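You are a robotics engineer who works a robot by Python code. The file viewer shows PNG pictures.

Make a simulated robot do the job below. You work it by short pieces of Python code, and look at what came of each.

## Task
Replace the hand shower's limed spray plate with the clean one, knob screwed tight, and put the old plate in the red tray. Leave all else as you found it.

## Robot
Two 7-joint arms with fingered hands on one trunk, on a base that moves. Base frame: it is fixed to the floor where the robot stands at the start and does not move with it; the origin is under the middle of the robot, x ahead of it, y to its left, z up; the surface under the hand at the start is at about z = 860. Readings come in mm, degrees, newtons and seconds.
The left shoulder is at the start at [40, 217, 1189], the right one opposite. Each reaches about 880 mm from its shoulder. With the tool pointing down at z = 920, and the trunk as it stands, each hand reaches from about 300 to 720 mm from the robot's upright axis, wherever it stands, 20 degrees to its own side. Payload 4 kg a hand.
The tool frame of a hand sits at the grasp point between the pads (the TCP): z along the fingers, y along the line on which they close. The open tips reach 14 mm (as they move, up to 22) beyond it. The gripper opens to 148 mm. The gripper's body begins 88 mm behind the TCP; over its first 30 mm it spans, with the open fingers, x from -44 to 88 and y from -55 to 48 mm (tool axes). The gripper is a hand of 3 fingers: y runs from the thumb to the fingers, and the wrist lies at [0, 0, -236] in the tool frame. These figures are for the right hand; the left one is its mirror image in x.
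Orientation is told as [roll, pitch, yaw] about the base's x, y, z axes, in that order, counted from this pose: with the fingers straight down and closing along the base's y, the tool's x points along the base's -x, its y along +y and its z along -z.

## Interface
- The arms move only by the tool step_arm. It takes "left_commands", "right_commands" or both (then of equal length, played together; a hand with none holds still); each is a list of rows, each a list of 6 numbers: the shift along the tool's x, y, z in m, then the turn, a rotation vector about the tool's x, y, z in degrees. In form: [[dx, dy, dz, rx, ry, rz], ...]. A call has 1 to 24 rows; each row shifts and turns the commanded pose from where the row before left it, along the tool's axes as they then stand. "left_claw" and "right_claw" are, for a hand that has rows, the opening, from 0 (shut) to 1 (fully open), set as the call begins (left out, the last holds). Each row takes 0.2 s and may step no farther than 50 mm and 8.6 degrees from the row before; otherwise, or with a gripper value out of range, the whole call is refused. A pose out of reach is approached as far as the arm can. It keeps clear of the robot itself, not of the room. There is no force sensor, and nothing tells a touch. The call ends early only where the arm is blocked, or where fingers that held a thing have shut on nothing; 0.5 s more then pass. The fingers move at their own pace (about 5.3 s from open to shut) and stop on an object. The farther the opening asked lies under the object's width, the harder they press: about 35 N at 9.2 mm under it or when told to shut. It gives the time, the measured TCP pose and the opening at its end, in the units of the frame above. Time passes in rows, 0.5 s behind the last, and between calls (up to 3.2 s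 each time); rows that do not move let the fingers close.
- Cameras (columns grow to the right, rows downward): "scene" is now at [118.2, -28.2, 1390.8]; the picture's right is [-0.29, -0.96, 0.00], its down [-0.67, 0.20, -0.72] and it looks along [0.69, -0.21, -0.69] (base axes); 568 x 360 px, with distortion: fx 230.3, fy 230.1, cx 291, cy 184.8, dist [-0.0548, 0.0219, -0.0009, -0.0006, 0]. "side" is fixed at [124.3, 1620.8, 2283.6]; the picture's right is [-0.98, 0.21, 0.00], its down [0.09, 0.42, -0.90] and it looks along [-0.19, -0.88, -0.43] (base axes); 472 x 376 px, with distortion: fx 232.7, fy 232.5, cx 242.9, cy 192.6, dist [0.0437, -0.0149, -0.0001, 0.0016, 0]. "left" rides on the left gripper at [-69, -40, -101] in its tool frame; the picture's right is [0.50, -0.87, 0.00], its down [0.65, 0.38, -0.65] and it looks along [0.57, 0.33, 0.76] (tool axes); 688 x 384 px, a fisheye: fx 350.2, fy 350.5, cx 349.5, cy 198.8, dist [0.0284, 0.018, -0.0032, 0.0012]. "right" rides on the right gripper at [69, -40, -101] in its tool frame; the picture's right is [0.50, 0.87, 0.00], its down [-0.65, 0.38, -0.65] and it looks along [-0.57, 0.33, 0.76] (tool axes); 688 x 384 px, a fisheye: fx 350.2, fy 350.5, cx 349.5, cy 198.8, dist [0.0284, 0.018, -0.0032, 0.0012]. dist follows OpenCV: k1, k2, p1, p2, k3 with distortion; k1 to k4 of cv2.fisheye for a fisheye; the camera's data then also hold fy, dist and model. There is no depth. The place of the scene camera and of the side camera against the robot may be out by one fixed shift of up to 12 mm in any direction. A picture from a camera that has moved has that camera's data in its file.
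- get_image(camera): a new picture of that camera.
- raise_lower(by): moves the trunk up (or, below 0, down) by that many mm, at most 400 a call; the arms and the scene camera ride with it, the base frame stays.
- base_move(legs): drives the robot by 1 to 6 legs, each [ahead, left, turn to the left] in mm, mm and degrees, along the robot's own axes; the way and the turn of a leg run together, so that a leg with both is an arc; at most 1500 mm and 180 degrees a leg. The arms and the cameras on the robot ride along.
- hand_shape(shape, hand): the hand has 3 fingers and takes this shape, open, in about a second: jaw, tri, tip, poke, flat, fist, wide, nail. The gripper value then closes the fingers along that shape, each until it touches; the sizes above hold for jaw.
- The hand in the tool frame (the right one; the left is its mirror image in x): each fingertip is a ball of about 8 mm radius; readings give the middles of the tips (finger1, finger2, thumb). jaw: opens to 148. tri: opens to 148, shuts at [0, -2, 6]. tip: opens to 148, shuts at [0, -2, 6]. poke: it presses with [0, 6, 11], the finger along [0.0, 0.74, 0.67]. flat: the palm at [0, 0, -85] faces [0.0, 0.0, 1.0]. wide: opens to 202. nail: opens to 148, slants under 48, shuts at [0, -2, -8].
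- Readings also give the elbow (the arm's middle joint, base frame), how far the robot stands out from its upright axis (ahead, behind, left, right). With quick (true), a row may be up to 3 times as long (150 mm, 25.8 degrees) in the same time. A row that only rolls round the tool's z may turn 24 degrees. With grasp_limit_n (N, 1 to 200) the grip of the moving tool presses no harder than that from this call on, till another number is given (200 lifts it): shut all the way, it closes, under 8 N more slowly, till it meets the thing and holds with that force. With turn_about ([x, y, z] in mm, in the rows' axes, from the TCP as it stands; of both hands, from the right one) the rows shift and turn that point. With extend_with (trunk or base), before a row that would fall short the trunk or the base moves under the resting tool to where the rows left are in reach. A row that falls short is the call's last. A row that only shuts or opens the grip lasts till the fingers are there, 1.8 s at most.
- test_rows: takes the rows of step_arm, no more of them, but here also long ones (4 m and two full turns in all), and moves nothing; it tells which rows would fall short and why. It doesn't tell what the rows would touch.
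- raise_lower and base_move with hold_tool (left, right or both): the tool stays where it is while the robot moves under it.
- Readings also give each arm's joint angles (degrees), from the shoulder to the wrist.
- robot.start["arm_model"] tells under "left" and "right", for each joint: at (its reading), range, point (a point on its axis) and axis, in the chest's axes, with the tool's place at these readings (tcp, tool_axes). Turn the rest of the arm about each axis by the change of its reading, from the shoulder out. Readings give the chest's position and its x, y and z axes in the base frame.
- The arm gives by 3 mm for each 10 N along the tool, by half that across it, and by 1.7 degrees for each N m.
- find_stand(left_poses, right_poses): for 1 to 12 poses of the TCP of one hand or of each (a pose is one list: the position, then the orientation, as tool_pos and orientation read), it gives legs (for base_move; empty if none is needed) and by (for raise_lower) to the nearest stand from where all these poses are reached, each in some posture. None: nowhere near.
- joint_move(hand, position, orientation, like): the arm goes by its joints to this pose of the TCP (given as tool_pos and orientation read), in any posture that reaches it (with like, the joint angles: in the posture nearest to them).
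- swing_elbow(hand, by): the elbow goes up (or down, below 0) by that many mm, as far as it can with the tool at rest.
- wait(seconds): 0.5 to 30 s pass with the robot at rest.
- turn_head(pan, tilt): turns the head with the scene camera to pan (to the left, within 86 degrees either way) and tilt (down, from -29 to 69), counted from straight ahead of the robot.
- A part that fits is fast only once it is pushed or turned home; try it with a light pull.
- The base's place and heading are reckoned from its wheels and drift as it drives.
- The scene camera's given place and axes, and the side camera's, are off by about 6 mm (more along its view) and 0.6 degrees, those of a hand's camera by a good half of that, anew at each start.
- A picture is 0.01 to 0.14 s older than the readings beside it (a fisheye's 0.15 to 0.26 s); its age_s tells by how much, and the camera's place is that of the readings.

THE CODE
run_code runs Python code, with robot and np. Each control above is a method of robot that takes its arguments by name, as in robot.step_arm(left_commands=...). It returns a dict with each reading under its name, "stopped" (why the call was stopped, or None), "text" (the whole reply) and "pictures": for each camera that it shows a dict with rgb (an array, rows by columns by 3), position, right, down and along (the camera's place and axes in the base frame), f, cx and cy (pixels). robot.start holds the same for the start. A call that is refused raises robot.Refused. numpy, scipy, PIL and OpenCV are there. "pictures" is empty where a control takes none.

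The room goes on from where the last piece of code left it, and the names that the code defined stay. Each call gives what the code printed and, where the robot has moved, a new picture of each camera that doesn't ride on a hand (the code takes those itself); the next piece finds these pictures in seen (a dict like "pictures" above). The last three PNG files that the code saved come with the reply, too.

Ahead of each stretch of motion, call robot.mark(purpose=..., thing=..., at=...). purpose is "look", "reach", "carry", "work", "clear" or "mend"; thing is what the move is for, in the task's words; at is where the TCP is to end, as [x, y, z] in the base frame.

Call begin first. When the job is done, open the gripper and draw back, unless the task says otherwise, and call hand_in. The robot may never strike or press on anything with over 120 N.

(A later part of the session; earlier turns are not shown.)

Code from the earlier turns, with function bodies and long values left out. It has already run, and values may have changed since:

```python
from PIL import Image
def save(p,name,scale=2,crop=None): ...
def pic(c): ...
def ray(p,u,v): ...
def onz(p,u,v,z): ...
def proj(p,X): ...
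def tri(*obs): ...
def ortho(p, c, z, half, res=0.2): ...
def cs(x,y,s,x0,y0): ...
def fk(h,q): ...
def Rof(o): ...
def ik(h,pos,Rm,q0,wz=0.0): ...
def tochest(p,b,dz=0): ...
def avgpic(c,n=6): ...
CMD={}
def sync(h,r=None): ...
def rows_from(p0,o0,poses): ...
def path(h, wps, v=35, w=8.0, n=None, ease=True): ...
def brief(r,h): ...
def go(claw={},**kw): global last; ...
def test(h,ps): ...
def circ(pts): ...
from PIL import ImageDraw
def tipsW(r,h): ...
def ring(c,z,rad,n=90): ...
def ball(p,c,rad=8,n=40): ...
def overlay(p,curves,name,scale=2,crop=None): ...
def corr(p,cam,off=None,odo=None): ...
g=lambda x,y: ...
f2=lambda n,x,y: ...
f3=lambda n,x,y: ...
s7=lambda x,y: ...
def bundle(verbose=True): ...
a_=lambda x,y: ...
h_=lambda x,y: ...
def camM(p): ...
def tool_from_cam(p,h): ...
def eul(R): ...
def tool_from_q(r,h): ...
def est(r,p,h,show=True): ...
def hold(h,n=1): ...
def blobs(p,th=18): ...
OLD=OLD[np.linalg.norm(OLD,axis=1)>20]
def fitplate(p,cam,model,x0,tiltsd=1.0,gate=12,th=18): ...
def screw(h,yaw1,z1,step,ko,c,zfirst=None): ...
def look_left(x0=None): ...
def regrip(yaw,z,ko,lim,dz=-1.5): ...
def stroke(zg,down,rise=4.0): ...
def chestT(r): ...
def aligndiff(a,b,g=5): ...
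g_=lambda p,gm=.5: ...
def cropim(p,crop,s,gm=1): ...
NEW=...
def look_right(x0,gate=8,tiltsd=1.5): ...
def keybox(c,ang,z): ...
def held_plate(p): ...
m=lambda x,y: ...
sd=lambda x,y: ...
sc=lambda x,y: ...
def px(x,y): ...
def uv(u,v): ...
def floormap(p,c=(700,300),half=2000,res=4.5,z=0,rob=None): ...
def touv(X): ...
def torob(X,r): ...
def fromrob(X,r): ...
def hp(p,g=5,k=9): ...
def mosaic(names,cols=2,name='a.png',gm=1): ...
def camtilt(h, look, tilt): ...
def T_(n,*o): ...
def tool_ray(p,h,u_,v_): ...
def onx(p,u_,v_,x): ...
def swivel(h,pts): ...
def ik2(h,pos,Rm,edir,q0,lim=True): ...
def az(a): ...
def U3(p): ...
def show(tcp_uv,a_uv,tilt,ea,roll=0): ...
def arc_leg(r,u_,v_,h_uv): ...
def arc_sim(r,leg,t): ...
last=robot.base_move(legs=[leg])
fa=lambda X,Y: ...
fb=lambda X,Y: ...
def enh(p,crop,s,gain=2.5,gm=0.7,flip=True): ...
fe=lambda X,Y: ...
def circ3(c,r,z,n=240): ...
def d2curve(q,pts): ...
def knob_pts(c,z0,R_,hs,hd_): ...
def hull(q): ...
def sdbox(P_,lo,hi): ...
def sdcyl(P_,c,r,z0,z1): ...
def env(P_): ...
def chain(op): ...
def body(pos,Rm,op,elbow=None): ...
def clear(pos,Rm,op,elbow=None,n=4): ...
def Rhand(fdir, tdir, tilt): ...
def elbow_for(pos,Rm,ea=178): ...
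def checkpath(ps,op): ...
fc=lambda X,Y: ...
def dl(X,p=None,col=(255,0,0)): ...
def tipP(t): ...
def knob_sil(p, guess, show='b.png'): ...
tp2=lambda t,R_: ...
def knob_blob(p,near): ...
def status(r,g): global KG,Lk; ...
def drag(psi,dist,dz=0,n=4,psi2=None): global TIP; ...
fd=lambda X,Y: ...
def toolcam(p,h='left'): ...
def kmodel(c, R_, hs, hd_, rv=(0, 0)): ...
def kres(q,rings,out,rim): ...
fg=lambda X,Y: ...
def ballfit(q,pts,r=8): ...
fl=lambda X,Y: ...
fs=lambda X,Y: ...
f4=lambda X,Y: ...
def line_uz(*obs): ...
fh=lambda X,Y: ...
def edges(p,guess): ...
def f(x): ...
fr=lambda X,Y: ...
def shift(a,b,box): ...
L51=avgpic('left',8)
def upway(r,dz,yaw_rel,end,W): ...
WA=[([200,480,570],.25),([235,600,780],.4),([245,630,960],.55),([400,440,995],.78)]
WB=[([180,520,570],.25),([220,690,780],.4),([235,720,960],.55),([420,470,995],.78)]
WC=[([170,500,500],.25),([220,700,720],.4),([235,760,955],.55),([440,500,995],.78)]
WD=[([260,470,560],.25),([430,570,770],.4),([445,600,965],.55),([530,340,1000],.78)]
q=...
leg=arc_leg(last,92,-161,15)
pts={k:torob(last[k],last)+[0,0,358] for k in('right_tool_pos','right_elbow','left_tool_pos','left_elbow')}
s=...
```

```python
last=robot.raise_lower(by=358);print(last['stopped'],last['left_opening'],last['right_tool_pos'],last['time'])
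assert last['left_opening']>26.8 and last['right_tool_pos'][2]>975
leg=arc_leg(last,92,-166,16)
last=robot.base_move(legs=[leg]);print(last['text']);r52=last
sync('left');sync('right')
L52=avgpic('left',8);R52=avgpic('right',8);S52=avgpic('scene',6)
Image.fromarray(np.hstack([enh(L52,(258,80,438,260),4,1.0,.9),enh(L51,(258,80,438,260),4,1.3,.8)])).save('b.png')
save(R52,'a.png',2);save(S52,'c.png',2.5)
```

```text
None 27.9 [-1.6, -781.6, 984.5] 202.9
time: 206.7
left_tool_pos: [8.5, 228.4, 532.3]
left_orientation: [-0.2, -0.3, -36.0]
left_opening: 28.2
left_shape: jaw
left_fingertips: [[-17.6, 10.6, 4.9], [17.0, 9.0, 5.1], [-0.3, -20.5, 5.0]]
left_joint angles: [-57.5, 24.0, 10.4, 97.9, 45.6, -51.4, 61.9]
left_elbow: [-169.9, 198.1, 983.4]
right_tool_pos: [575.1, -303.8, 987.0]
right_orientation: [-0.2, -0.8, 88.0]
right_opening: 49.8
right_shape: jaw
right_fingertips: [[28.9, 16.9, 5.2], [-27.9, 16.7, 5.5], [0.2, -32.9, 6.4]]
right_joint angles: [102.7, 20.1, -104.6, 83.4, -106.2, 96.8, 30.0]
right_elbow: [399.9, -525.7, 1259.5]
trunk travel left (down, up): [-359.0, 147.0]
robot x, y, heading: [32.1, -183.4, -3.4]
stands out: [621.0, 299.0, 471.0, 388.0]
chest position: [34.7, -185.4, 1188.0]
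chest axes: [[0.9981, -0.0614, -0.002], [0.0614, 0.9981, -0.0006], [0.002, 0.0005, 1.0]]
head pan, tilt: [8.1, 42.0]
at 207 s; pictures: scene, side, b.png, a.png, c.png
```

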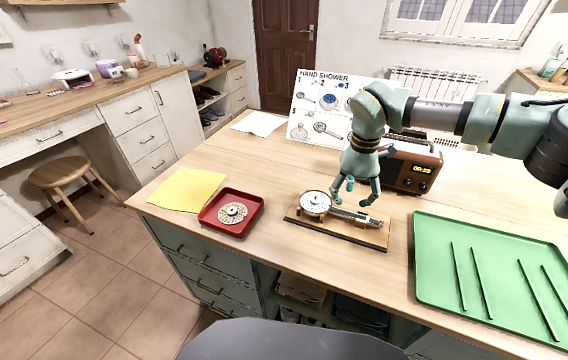

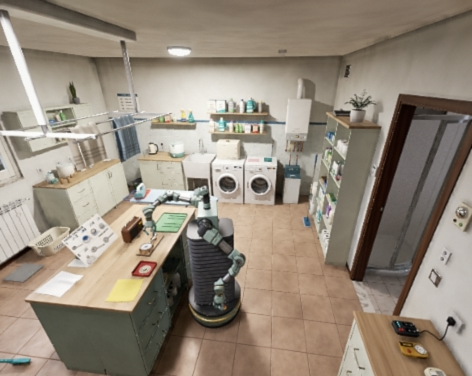

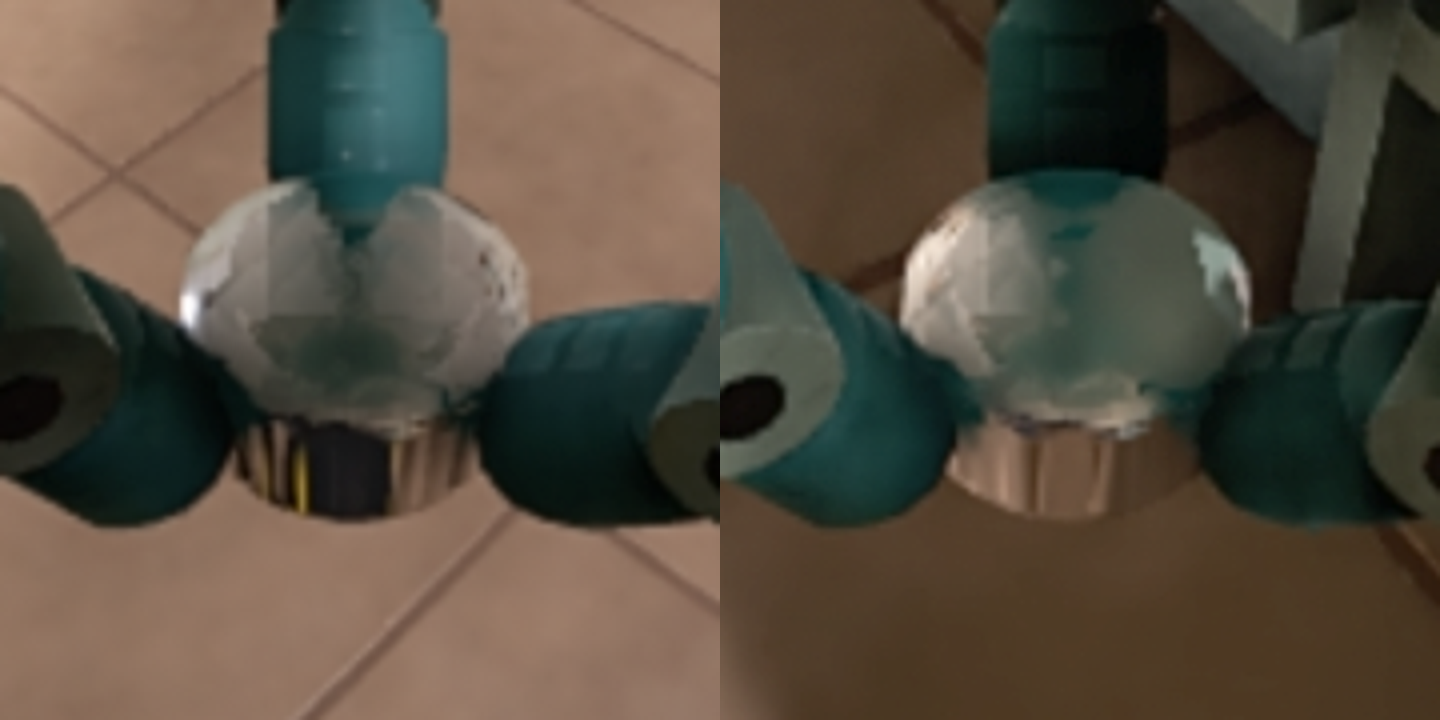

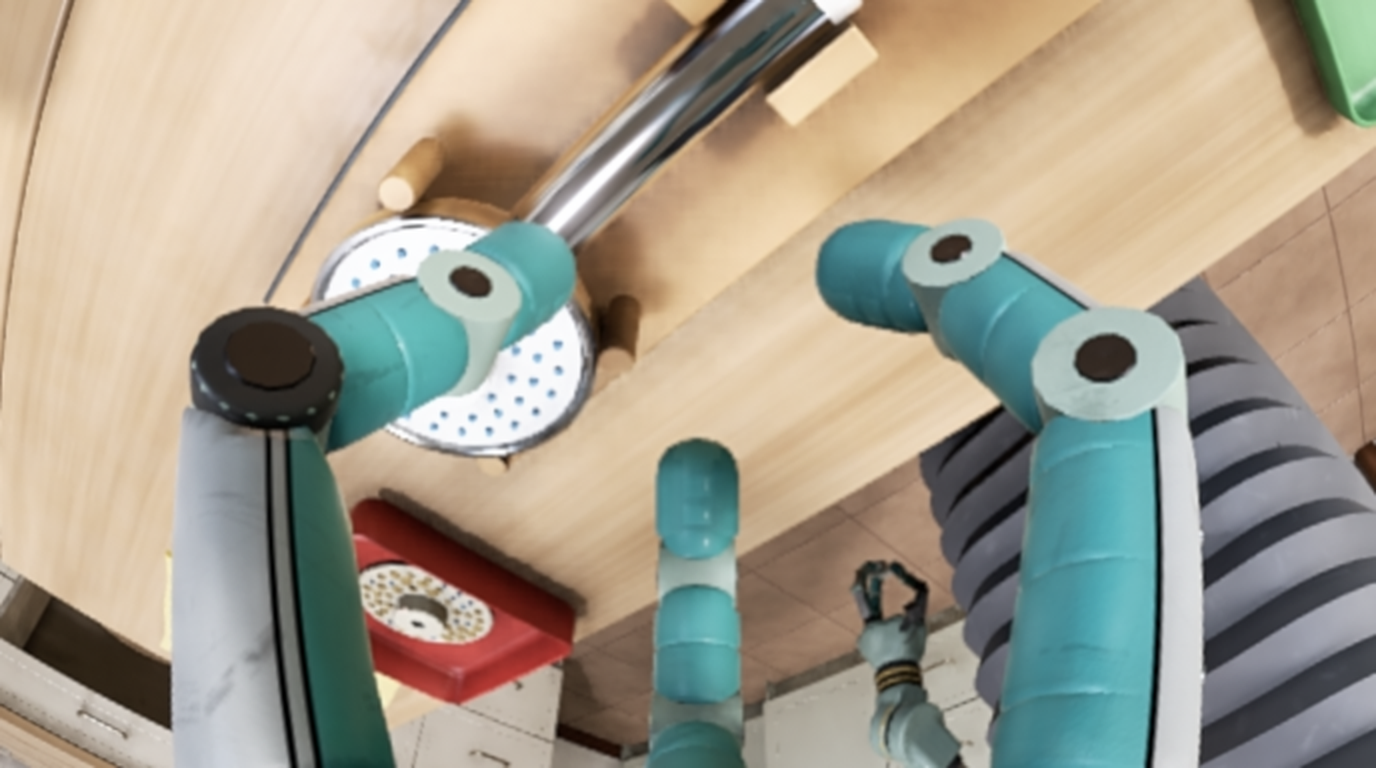

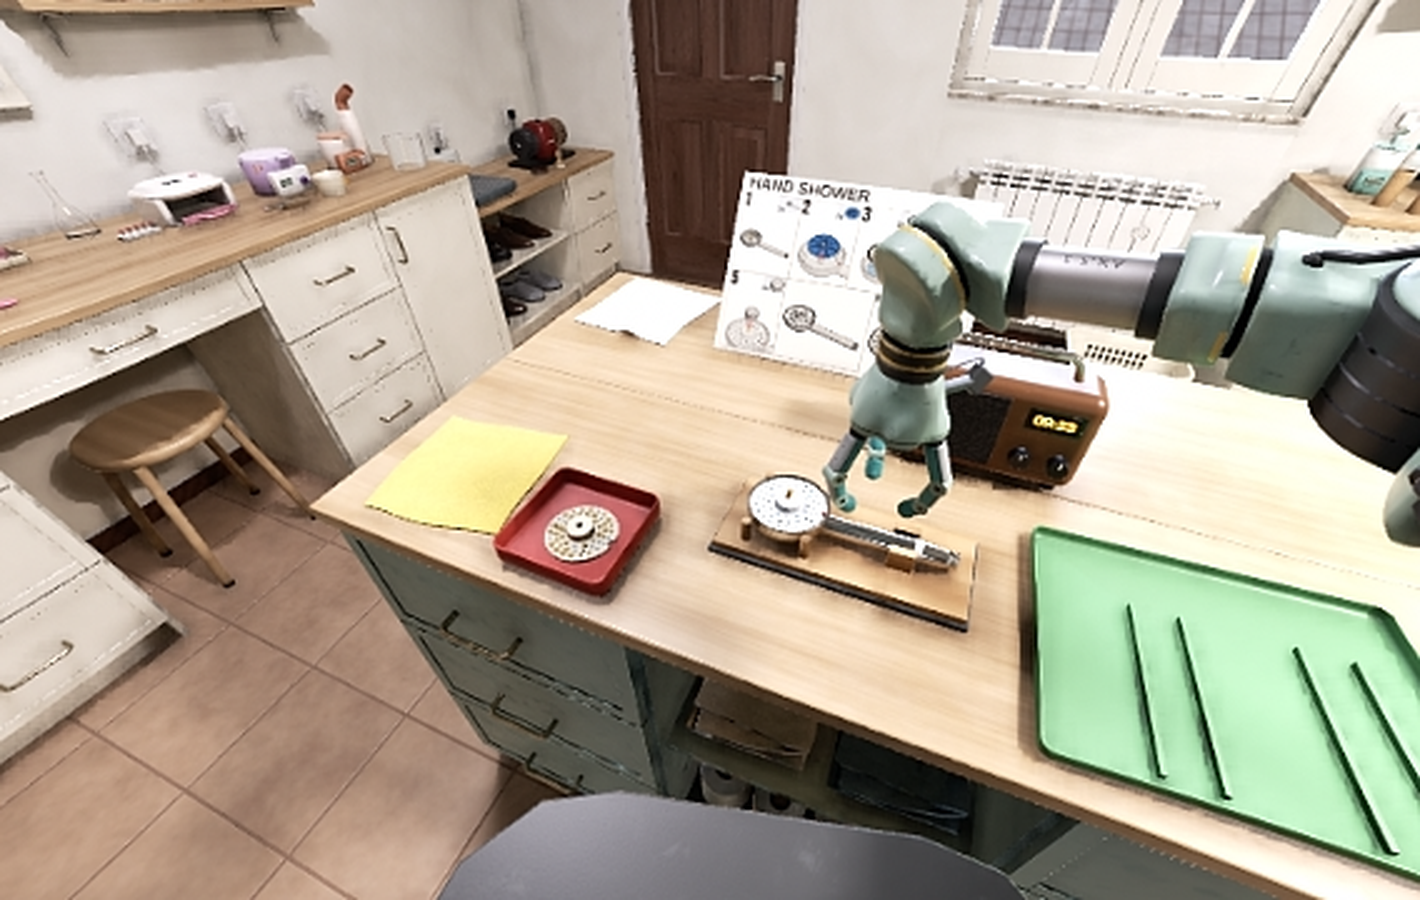

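```python
S52c=corr(S52,'scene');R52c=corr(R52,'right')
g=onz(S52c,789/2.5-.5,503/2.5-.5,914);print(g,touv(g))
g2=onz(R52c,226,170,914);print(g2)
best=None
for dx in(-3,0,3):
    for dy in(-3,0,3):
        try:
            x,n_,e_=fitplate(R52,'right',NEW,[g2[0]+dx,g2[1]+dy,914,0,0,-110],gate=5,th=12)
            if best is None or (n_,-e_)>(best[1],-best[2]): best=(x,n_,e_)
        except Exception as ex: pass
print(best,touv(best[0][:3]));C=best[0][:2].copy()
print('edge',[touv(onz(S52c,a/2.5,b/2.5,866)).round() for a,b in((313,505),(600,627),(1000,783))])
hd=last['robot x, y, heading'][2]
WD=[([250,470,560],.2),([420,575,770],.35),([440,605,965],.5),([530,340,1005],.78)]
psL=upway(last,0,-15,np.r_[C,975]+[-8,8,0],WD)
Rv=camtilt('right',hd+80,35);ov=eul(Rv);Pv=np.r_[C,975]-az(hd+80)*185;print(Pv,ov)
psR=path('right',[(Pv,ov)],n=12);psR=psR+[psR[-1]]*(len(psL)-12)
print(len(psL));test('left',psL[1::2] if len(psL)%2==0 else psL[::2]);test('right',psR[:12])
print([clear(p_,Rof(o_),28,None,1)[0] for p_,o_ in psL[4:26]])
```

```text
[ 621.68 -221.93  914.  ] [660.23   1.91 914.  ]
[ 621.85 -225.11  914.  ]
(array([ 622.47, -219.66,  912.75,    0.11,    0.21, -108.64]), 23, 0.27) [660.2    4.32 912.75]
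edge [array([443., 572., 866.]), array([450., 132., 866.]), array([ 461., -271.,  866.])]
[ 579.59 -399.62  975.  ] [ 19.3  -29.78  41.42]
33
every row is in reach
left fingertips at the last pose, as now bent (base frame): [[632.0, -209.0, 970.0], [599.0, -199.0, 970.0], [605.0, -233.0, 970.0]]
every row is in reach
right fingertips at the last pose, as now bent (base frame): [[549.0, -403.0, 960.0], [586.0, -371.0, 989.0], [605.0, -417.0, 960.0]]
[(263.0, 'cam', 'drawer'), (224.0, 'cam', 'drawer'), (185.9, 'cam', 'drawer'), (150.6, 'cam', 'drawer'), (121.6, 'cam', 'drawer'), (97.3, 'cam', 'drawer'), (76.7, 'cam', 'drawer'), (52.7, 'cam', 'top'), (31.6, 'cam', 'top'), (23.1, 'cam', 'top'), (45.4, 'cam', 'top'), (61.2, 'f150_prox', 'top'), (85.0, 'f150_dist', 'top'), (103.6, 'f150_dist', 'top'), (114.8, 'f150_dist', 'top'), (111.5, 'f150_dist', 'top'), (111.3, 'f150_dist', 'top'), (114.6, 'f150_dist', 'top'), (118.0, 'f150_dist', 'top'), (120.2, 'f150_dist', 'top'), (121.0, 'f150_dist', 'top'), (120.6, 'f150_dist', 'top')]
at 207 s; pictures: scene, side
```

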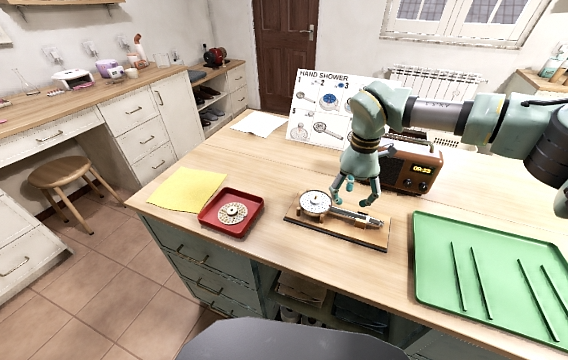

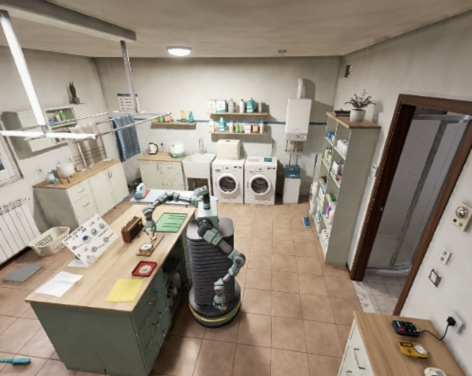

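```python
WD=[([245,490,550],.2),([390,625,760],.35),([410,660,965],.5),([520,360,1005],.78)]
psL=upway(last,0,-15,np.r_[C,972]+[-4,4,0],WD)
t=robot.test_rows(left_commands=rows_from(*CMD['left'],psL[1::2] if len(psL)%2==0 else psL[::2]))['text'];print(len(psL),t)
cl=min(clear(p_,Rof(o_),28,None,1)[0] for p_,o_ in psL[4:26]);print(cl)
assert t.startswith('every') and cl[0]>50
psR=path('right',[(Pv,ov)],n=14);psR=psR+[psR[-1]]*(len(psL)-14)
robot.mark(purpose='carry',thing='knob',at=[float(C[0]),float(C[1]),944.])
r=go(left=psL[:24],right=psR[:24])
print(r['left_elbow'])
L53=pic('left');save(L53,'a.png',2)
test('left',psL[24:])
```

```text
35 every row is in reach
left fingertips at the last pose, as now bent (base frame): [[636.0, -213.0, 967.0], [603.0, -203.0, 967.0], [609.0, -237.0, 967.0]]
(65.0, 'cam', 'top')
left t 213.1 pos [548.1, 238.5, 1003.7] ori [-0.1, 0.1, -23.5] open 27.7 | cmd [ 551.09  242.23 1001.98] [  0.     0.   -23.47] | stopped None
   tips [[-17.6, 10.6, 4.9], [17.0, 9.0, 5.1], [-0.3, -20.5, 5.0]] q [76.2, 62.7, -58.6, 88.1, 136.0, -139.2, 145.8] chest [38.3, -186.2, 1186.0]
right t 213.1 pos [579.5, -401.0, 973.5] ori [19.2, -29.8, 41.5] open 49.8 | cmd [ 579.59 -399.62  975.  ] [ 19.3  -29.78  41.42] | stopped None
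   tips [[28.9, 16.9, 5.2], [-27.9, 16.7, 5.5], [0.2, -32.9, 6.4]] q [84.8, 49.0, -84.9, 89.8, -91.1, 76.2, 53.8] chest [38.3, -186.2, 1186.0]
[291.3, 328.6, 1155.0]
every row is in reach
left fingertips at the last pose, as now bent (base frame): [[636.0, -213.0, 967.0], [602.0, -203.0, 967.0], [609.0, -237.0, 967.0]]
at 213 s; pictures: scene, side, a.png
```

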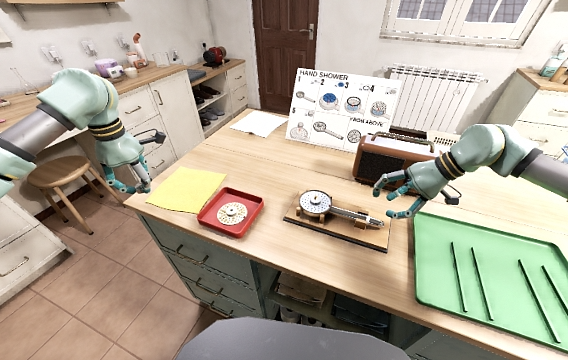

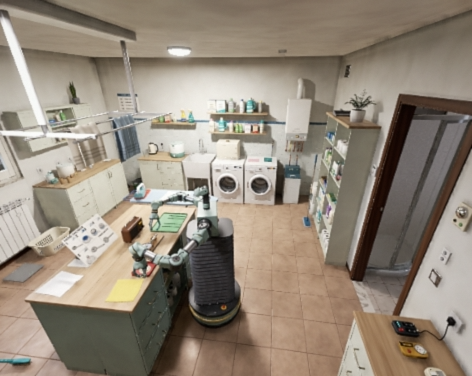

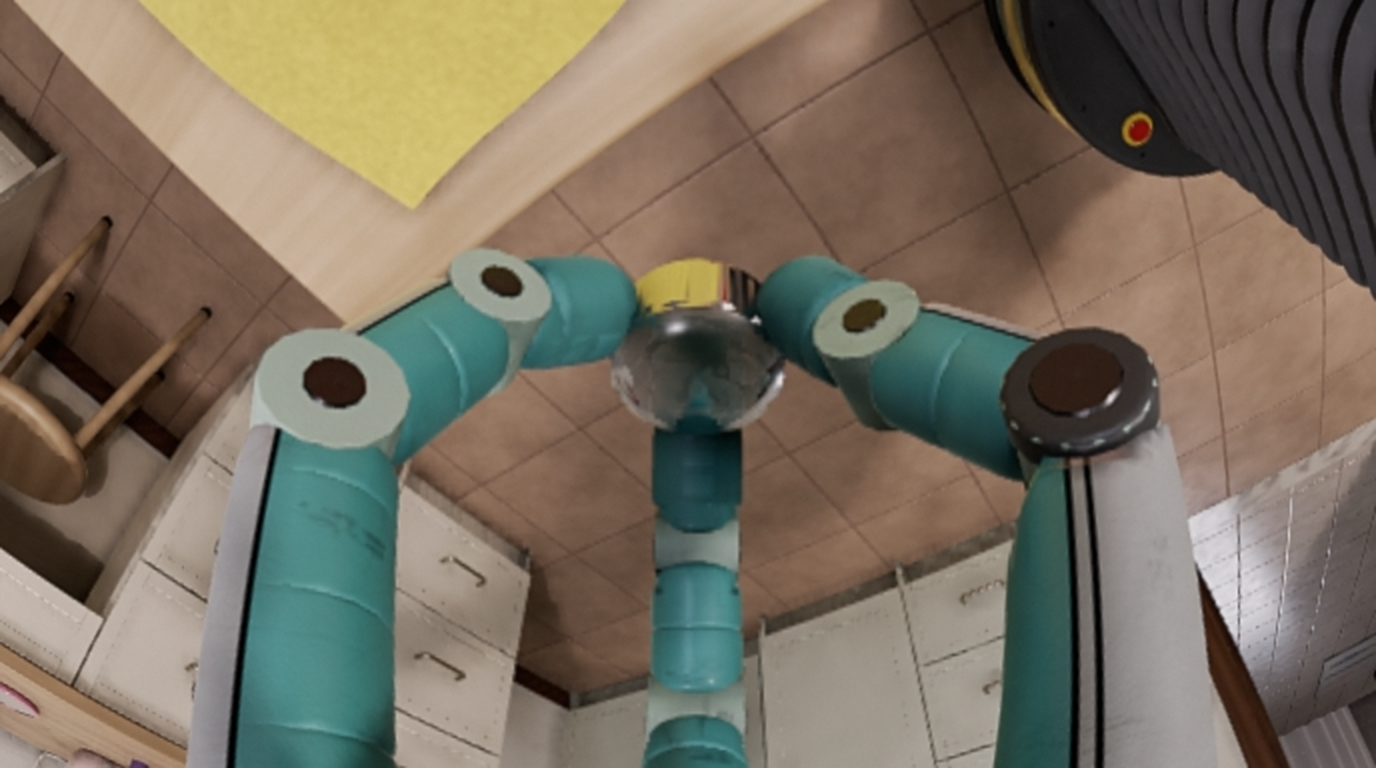

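```python
R53=avgpic('right',10)
ps=path('left',[(np.r_[C,972],[0,0,-24])],v=45)
r=go(left=ps);r54=r
L54=avgpic('left',10);R54=avgpic('right',10)
Image.fromarray(enh(L54,(198,0,498,260),4,1,1.1)).save('a.png')
q=proj(corr(R54,'right'),np.r_[C,945])[0];print(q);c54=(int(q[0])-70,int(q[1])-55,int(q[0])+70,int(q[1])+55);print(c54)
Image.fromarray(enh(R54,c54,9,1,1.0)).save('b.png');Image.fromarray(enh(R54,(0,0,688,384),2,1,1.0)).save('c.png')
def look_l(x0=None,p=None,gate=6):
    p=p or avgpic('left',6);t,R=est(last,p,'left');tc,Rc=tool_from_cam(p,'left')
    x,n,e_=fitplate(p,'left',NEW,x0 or [*C,913.5,0,0,-108.6],tiltsd=1.5,gate=gate,th=12)
    loc=Rc.T@(x[:3]-tc);print('   plate',x,n,e_,'in tool',loc,'world',t+R@loc)
    return p,x,loc
look_l(p=L54)
```

```text
left t 216.9 pos [620.6, -223.0, 973.0] ori [0.3, 0.0, -24.0] open 27.7 | cmd [ 622.47 -219.66  972.  ] [  0.   0. -24.] | stopped None
   tips [[-18.5, 10.4, 5.6], [17.0, 9.6, 5.7], [-0.3, -20.5, 5.0]] q [89.6, 4.6, -83.5, 61.8, 125.5, -117.3, 165.9] chest [37.3, -188.2, 1186.0]
[349.05 211.88]
(279, 156, 419, 266)
   est [ 619.49 -222.6   973.21] [  0.31  -0.15 -24.  ] | all [ 619.01 -222.05  973.73  620.6  -223.    973.    618.85 -222.75  972.91]
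   plate [ 621.48 -217.44  914.71    0.13   -0.58 -108.43] 30 0.38 in tool [-0.3   4.88 59.05] world [ 622.01 -218.03  914.19]
at 217 s; pictures: scene, side, a.png, b.png, c.png
```

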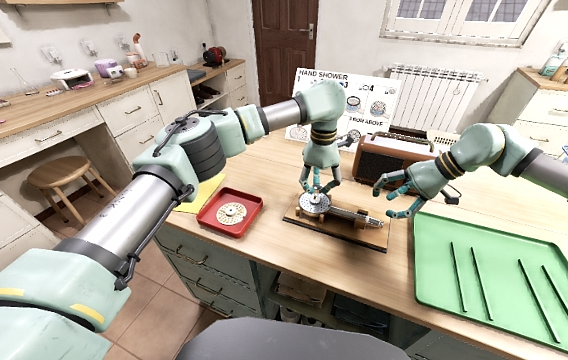

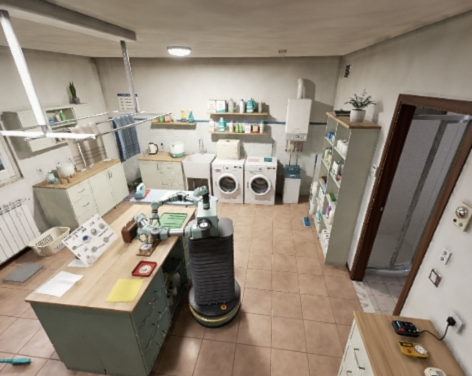

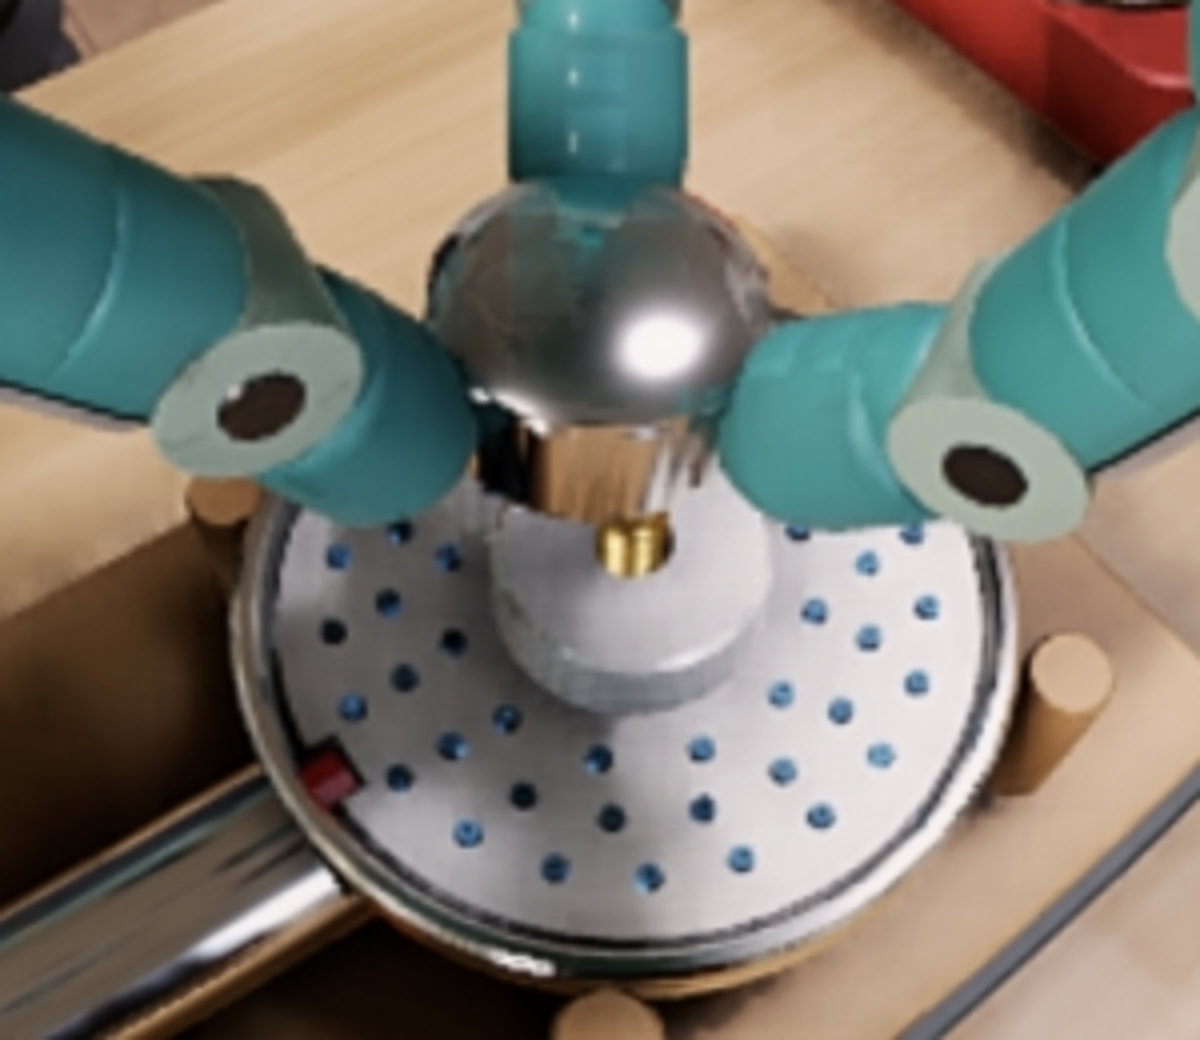

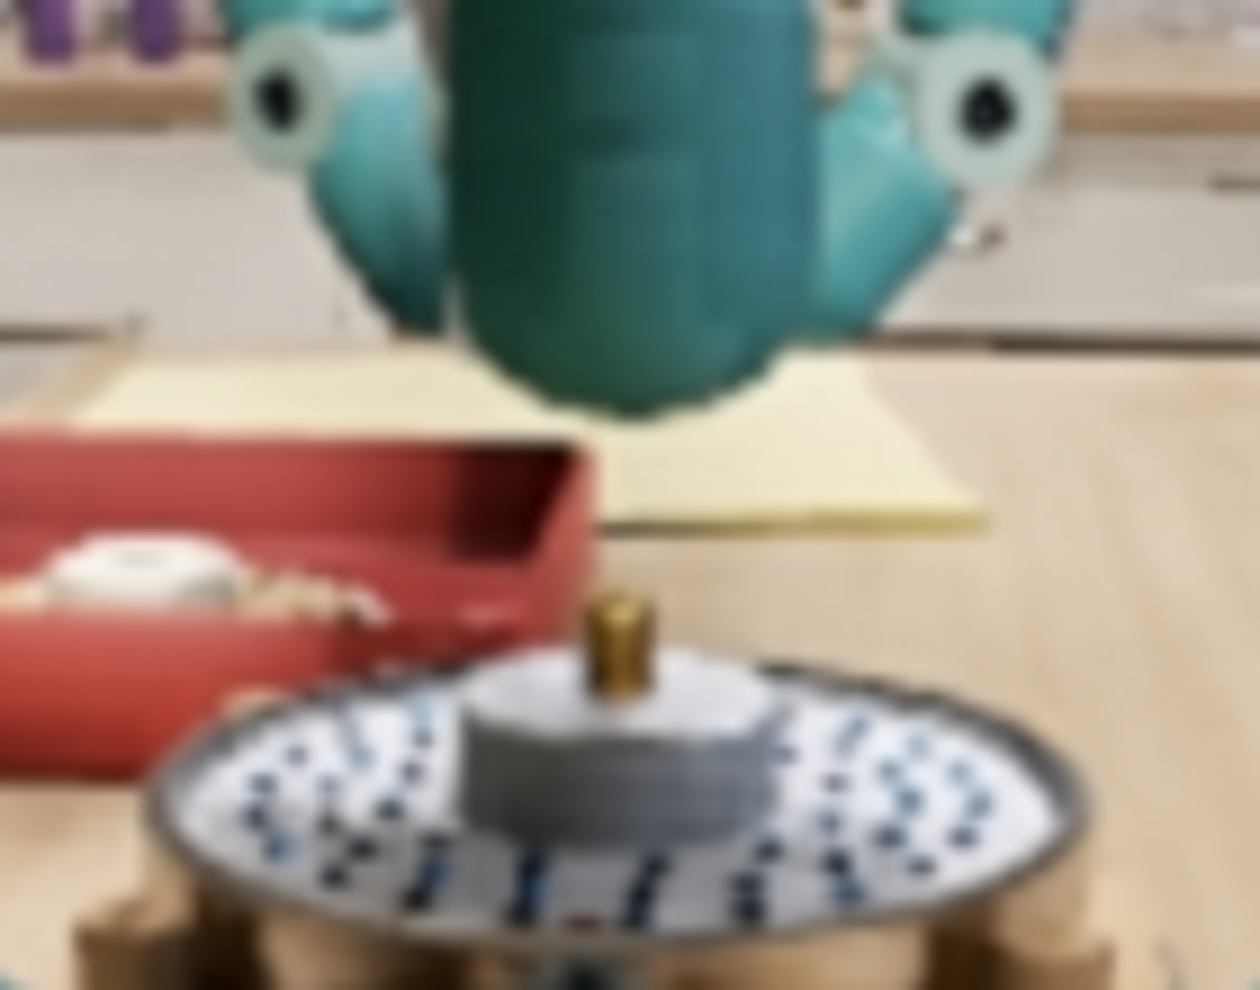

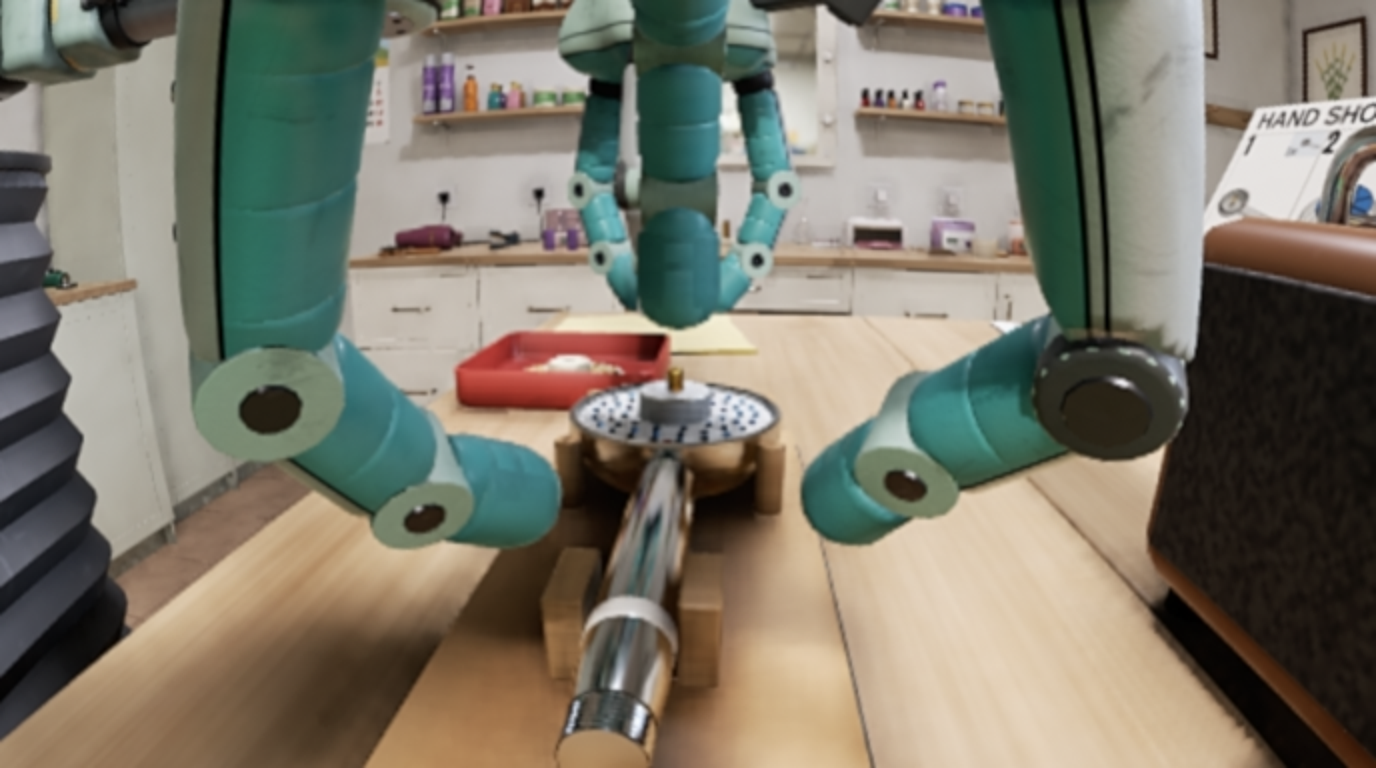

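```python
KO=np.array([-0.1,-0.3,0]);o0=np.array([0,0,-24.])
p0=CMD['left'][0];pt=np.array([p0[0]+2.0,p0[1]+4.2,951.])
robot.mark(purpose='carry',thing='knob',at=[622.,-218.,944.])
r=go(left=[(p0+(pt-p0)*[.6,.6,.3],o0),(p0+(pt-p0)*[1,1,.75],o0),(pt,o0)])
def both(tag=''):
    global Lc,Rc,xl,locl
    Lc,xl,locl=look_l();Rc=avgpic('right',10)
    Image.fromarray(enh(Lc,(218,20,478,260),5,1,1.1)).save('a.png')
    Image.fromarray(enh(Rc,(299,156,399,226),13,1,1.0)).save('b.png')
    return Lc,Rc
L55,R55=both()
```

```text
left t 217.9 pos [621.9, -217.6, 952.8] ori [0.4, -0.1, -24.0] open 27.7 | cmd [ 624.47 -215.46  951.  ] [  0.   0. -24.] | stopped None
   tips [[-18.5, 10.4, 5.6], [17.0, 9.6, 5.7], [-0.3, -20.5, 5.0]] q [87.4, 5.2, -83.7, 61.9, 122.6, -115.4, 164.3] chest [37.3, -188.4, 1186.0]
   est [ 621.84 -217.45  951.72] [  0.38  -0.16 -23.98] | all [ 621.81 -217.73  951.23  621.9  -217.6   952.8   621.81 -217.03  951.12]
   plate [ 622.   -219.14  912.94    0.84    0.57 -108.63] 27 0.47 in tool [-0.73 -1.37 38.28] world [ 622.14 -218.81  913.43]
at 218 s; pictures: scene, side, a.png, b.png
```

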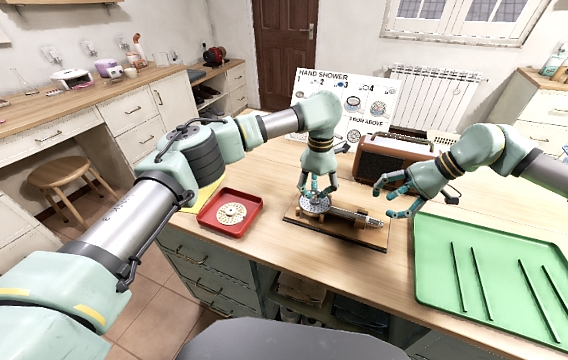

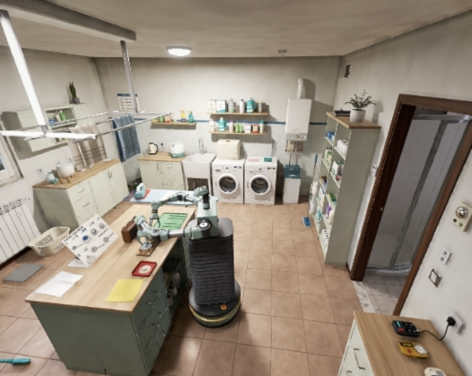

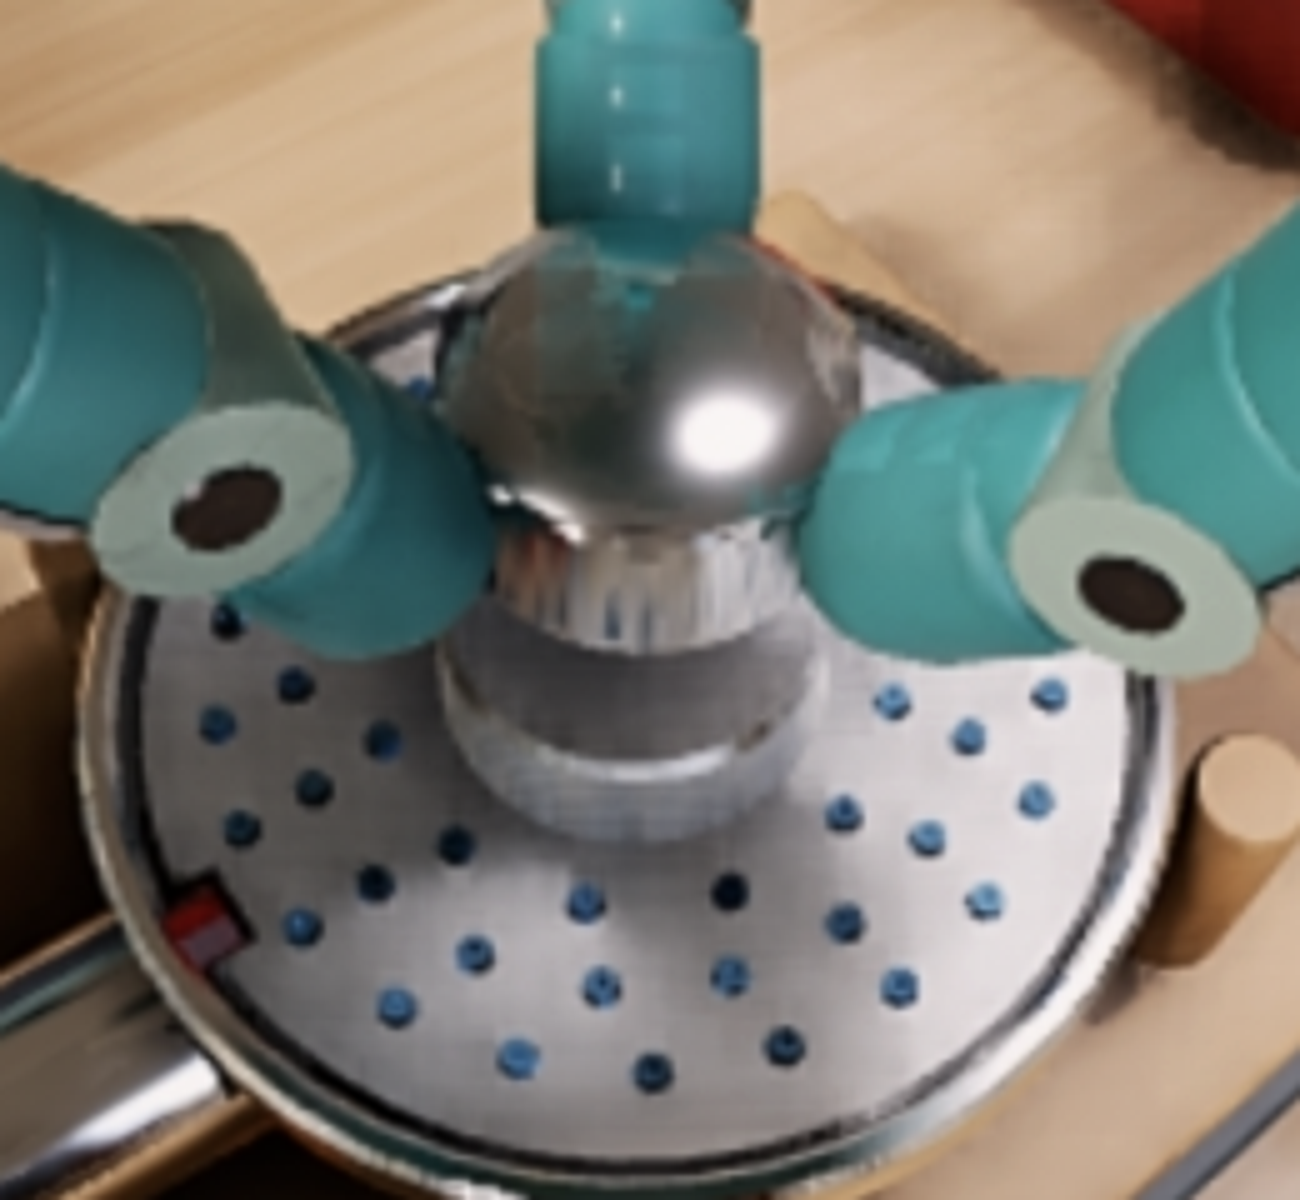

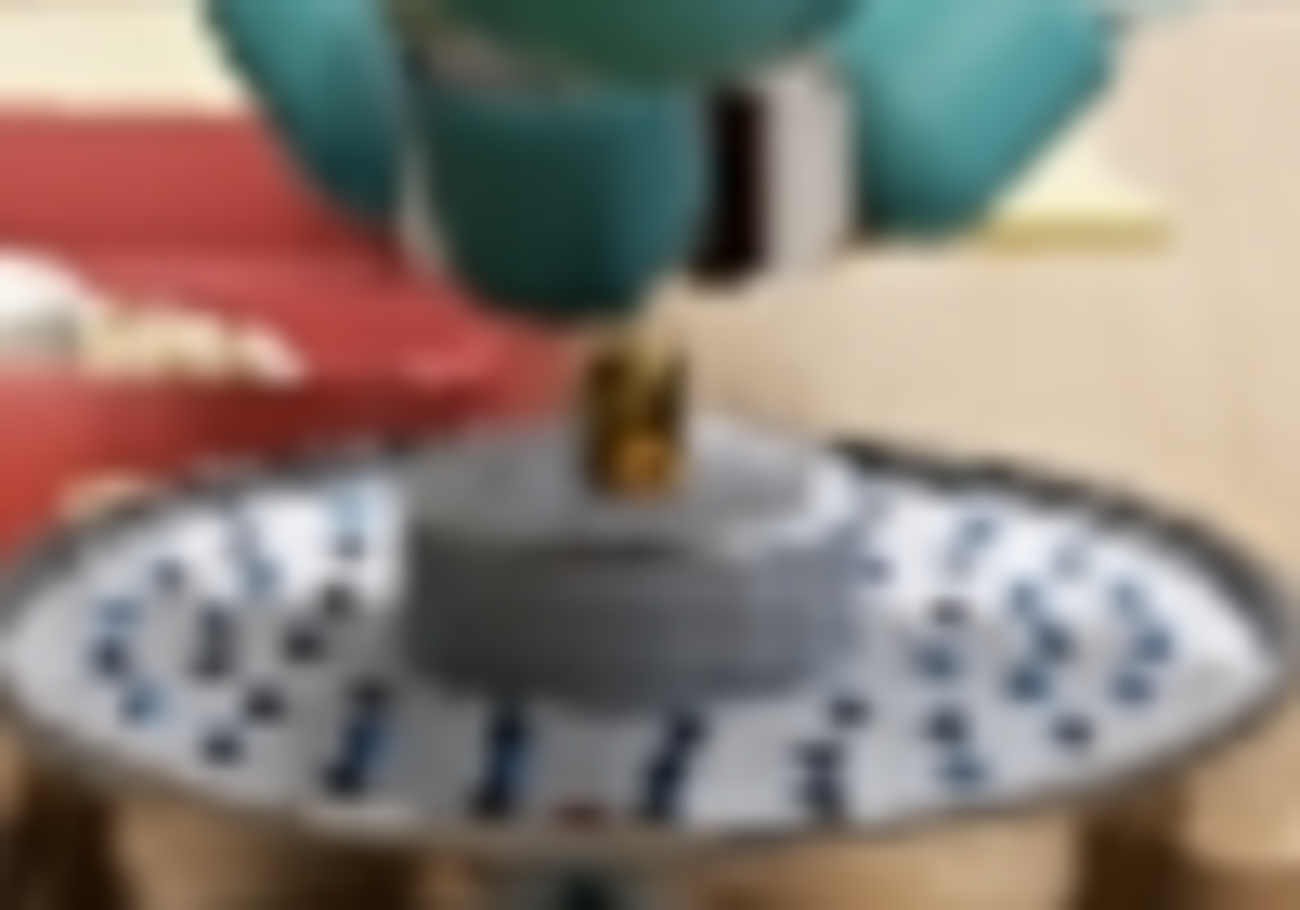

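```python
prof=[]
for n in('L3','L4','L5','L6','L7','L8a','L8','L9','L10z','L10a','L10','L11','L13','L14'):
    p=globals()[n];t,R=tool_from_cam(p,'left');b=None
    for z in(914,917,920):
        try:
            x,n_,e_=fitplate(p,'left',OLD,[606.3,-238.9,z,0,0,0],tiltsd=1.5)
            if b is None or (n_,-e_)>(b[1],-b[2]): b=(x,n_,e_)
        except Exception: pass
    print(n,'tcp',t.round(1),'yaw',eul(R)[2].round(),'plate',b[0].round(1),b[1:],'in tool',(R.T@(b[0][:3]-t)).round(1))
    if n not in('L13','L14'):
        im=Image.fromarray(cropim(p,(322,100,368,230),5,1)[::-1,::-1]);ImageDraw.Draw(im).text((4,4),n,fill=(255,0,0));prof.append(np.array(im))
Image.fromarray(np.vstack([np.hstack(prof[:6]),np.hstack(prof[6:])])).save('a.png')
```

```text
L3 tcp [ 605.  -236.6  939.4] yaw -112.0 plate [ 606.4 -236.9  914.3    0.5    0.3   -0.3] (10, 0.28) in tool [ 0.3  1.5 25.1]
L4 tcp [ 606.  -236.4  939.4] yaw -112.0 plate [ 608.  -237.8  916.9    1.2    1.6    0.2] (9, 0.19) in tool [-0.6  2.4 22.5]
L5 tcp [ 603.5 -239.8  938.6] yaw -42.0 plate [ 604.9 -235.9  916.5   -0.2   -1.7    0.9] (8, 0.14) in tool [ 1.5  3.9 22.2]
L6 tcp [ 607.5 -236.   938.8] yaw 100.0 plate [ 604.4 -237.5  914.1    0.3   -0.1    0.2] (3, 0.08) in tool [ 0.9  3.3 24.7]
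L7 tcp [ 602.8 -235.2  940. ] yaw -138.0 plate [ 605.6 -237.1  916.     0.9    0.6    0.7] (12, 0.28) in tool [ 0.8  3.4 23.9]
L8a tcp [ 604.8 -236.2  940.4] yaw -112.0 plate [ 606.1 -237.   916.     0.7    0.    -0.3] (9, 0.18) in tool [-0.3  1.5 24.4]
L8 tcp [ 604.9 -236.   940.1] yaw -112.0 plate [ 606.2 -237.2  915.9    0.7    0.1    0.3] (9, 0.17) in tool [-0.7  1.7 24.3]
L9 tcp [ 604.7 -235.5  943.5] yaw -138.0 plate [ 605.6 -236.9  918.3    2.3    0.8    1.3] (10, 0.24) in tool [-0.3  1.7 25.3]
L10z tcp [ 603.9 -235.4  940.7] yaw -138.0 plate [ 604.7 -237.2  915.8    1.1    1.     0.6] (10, 0.24) in tool [-0.5  1.9 25. ]
L10a tcp [ 604.6 -235.8  939.3] yaw -113.0 plate [ 605.6 -236.9  915.5    1.5    0.4    0.3] (9, 0.27) in tool [-0.7  1.4 23.8]
L10 tcp [ 604.2 -236.1  938.8] yaw -113.0 plate [ 605.3 -237.5  915.3    1.2    0.4    0.6] (9, 0.19) in tool [-0.9  1.6 23.5]
L11 tcp [ 605.9 -234.8  944.4] yaw -138.0 plate [ 606.5 -236.   919.6    1.9   -0.2    0.8] (10, 0.19) in tool [-0.5  1.5 24.7]
L13 tcp [ 607.1 -167.9 1001.7] yaw -138.0 plate [ 606.4 -239.3  912.8   -0.4   -0.1   -0.2] (12, 0.14) in tool [-47.9  52.9  88.9]
L14 tcp [ 606.8 -240.   976. ] yaw 45.0 plate [ 605.7 -238.8  914.4   -0.2    0.3   -0.7] (12, 0.34) in tool [-0.   1.7 61.5]
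at 218 s; pictures: a.png
```

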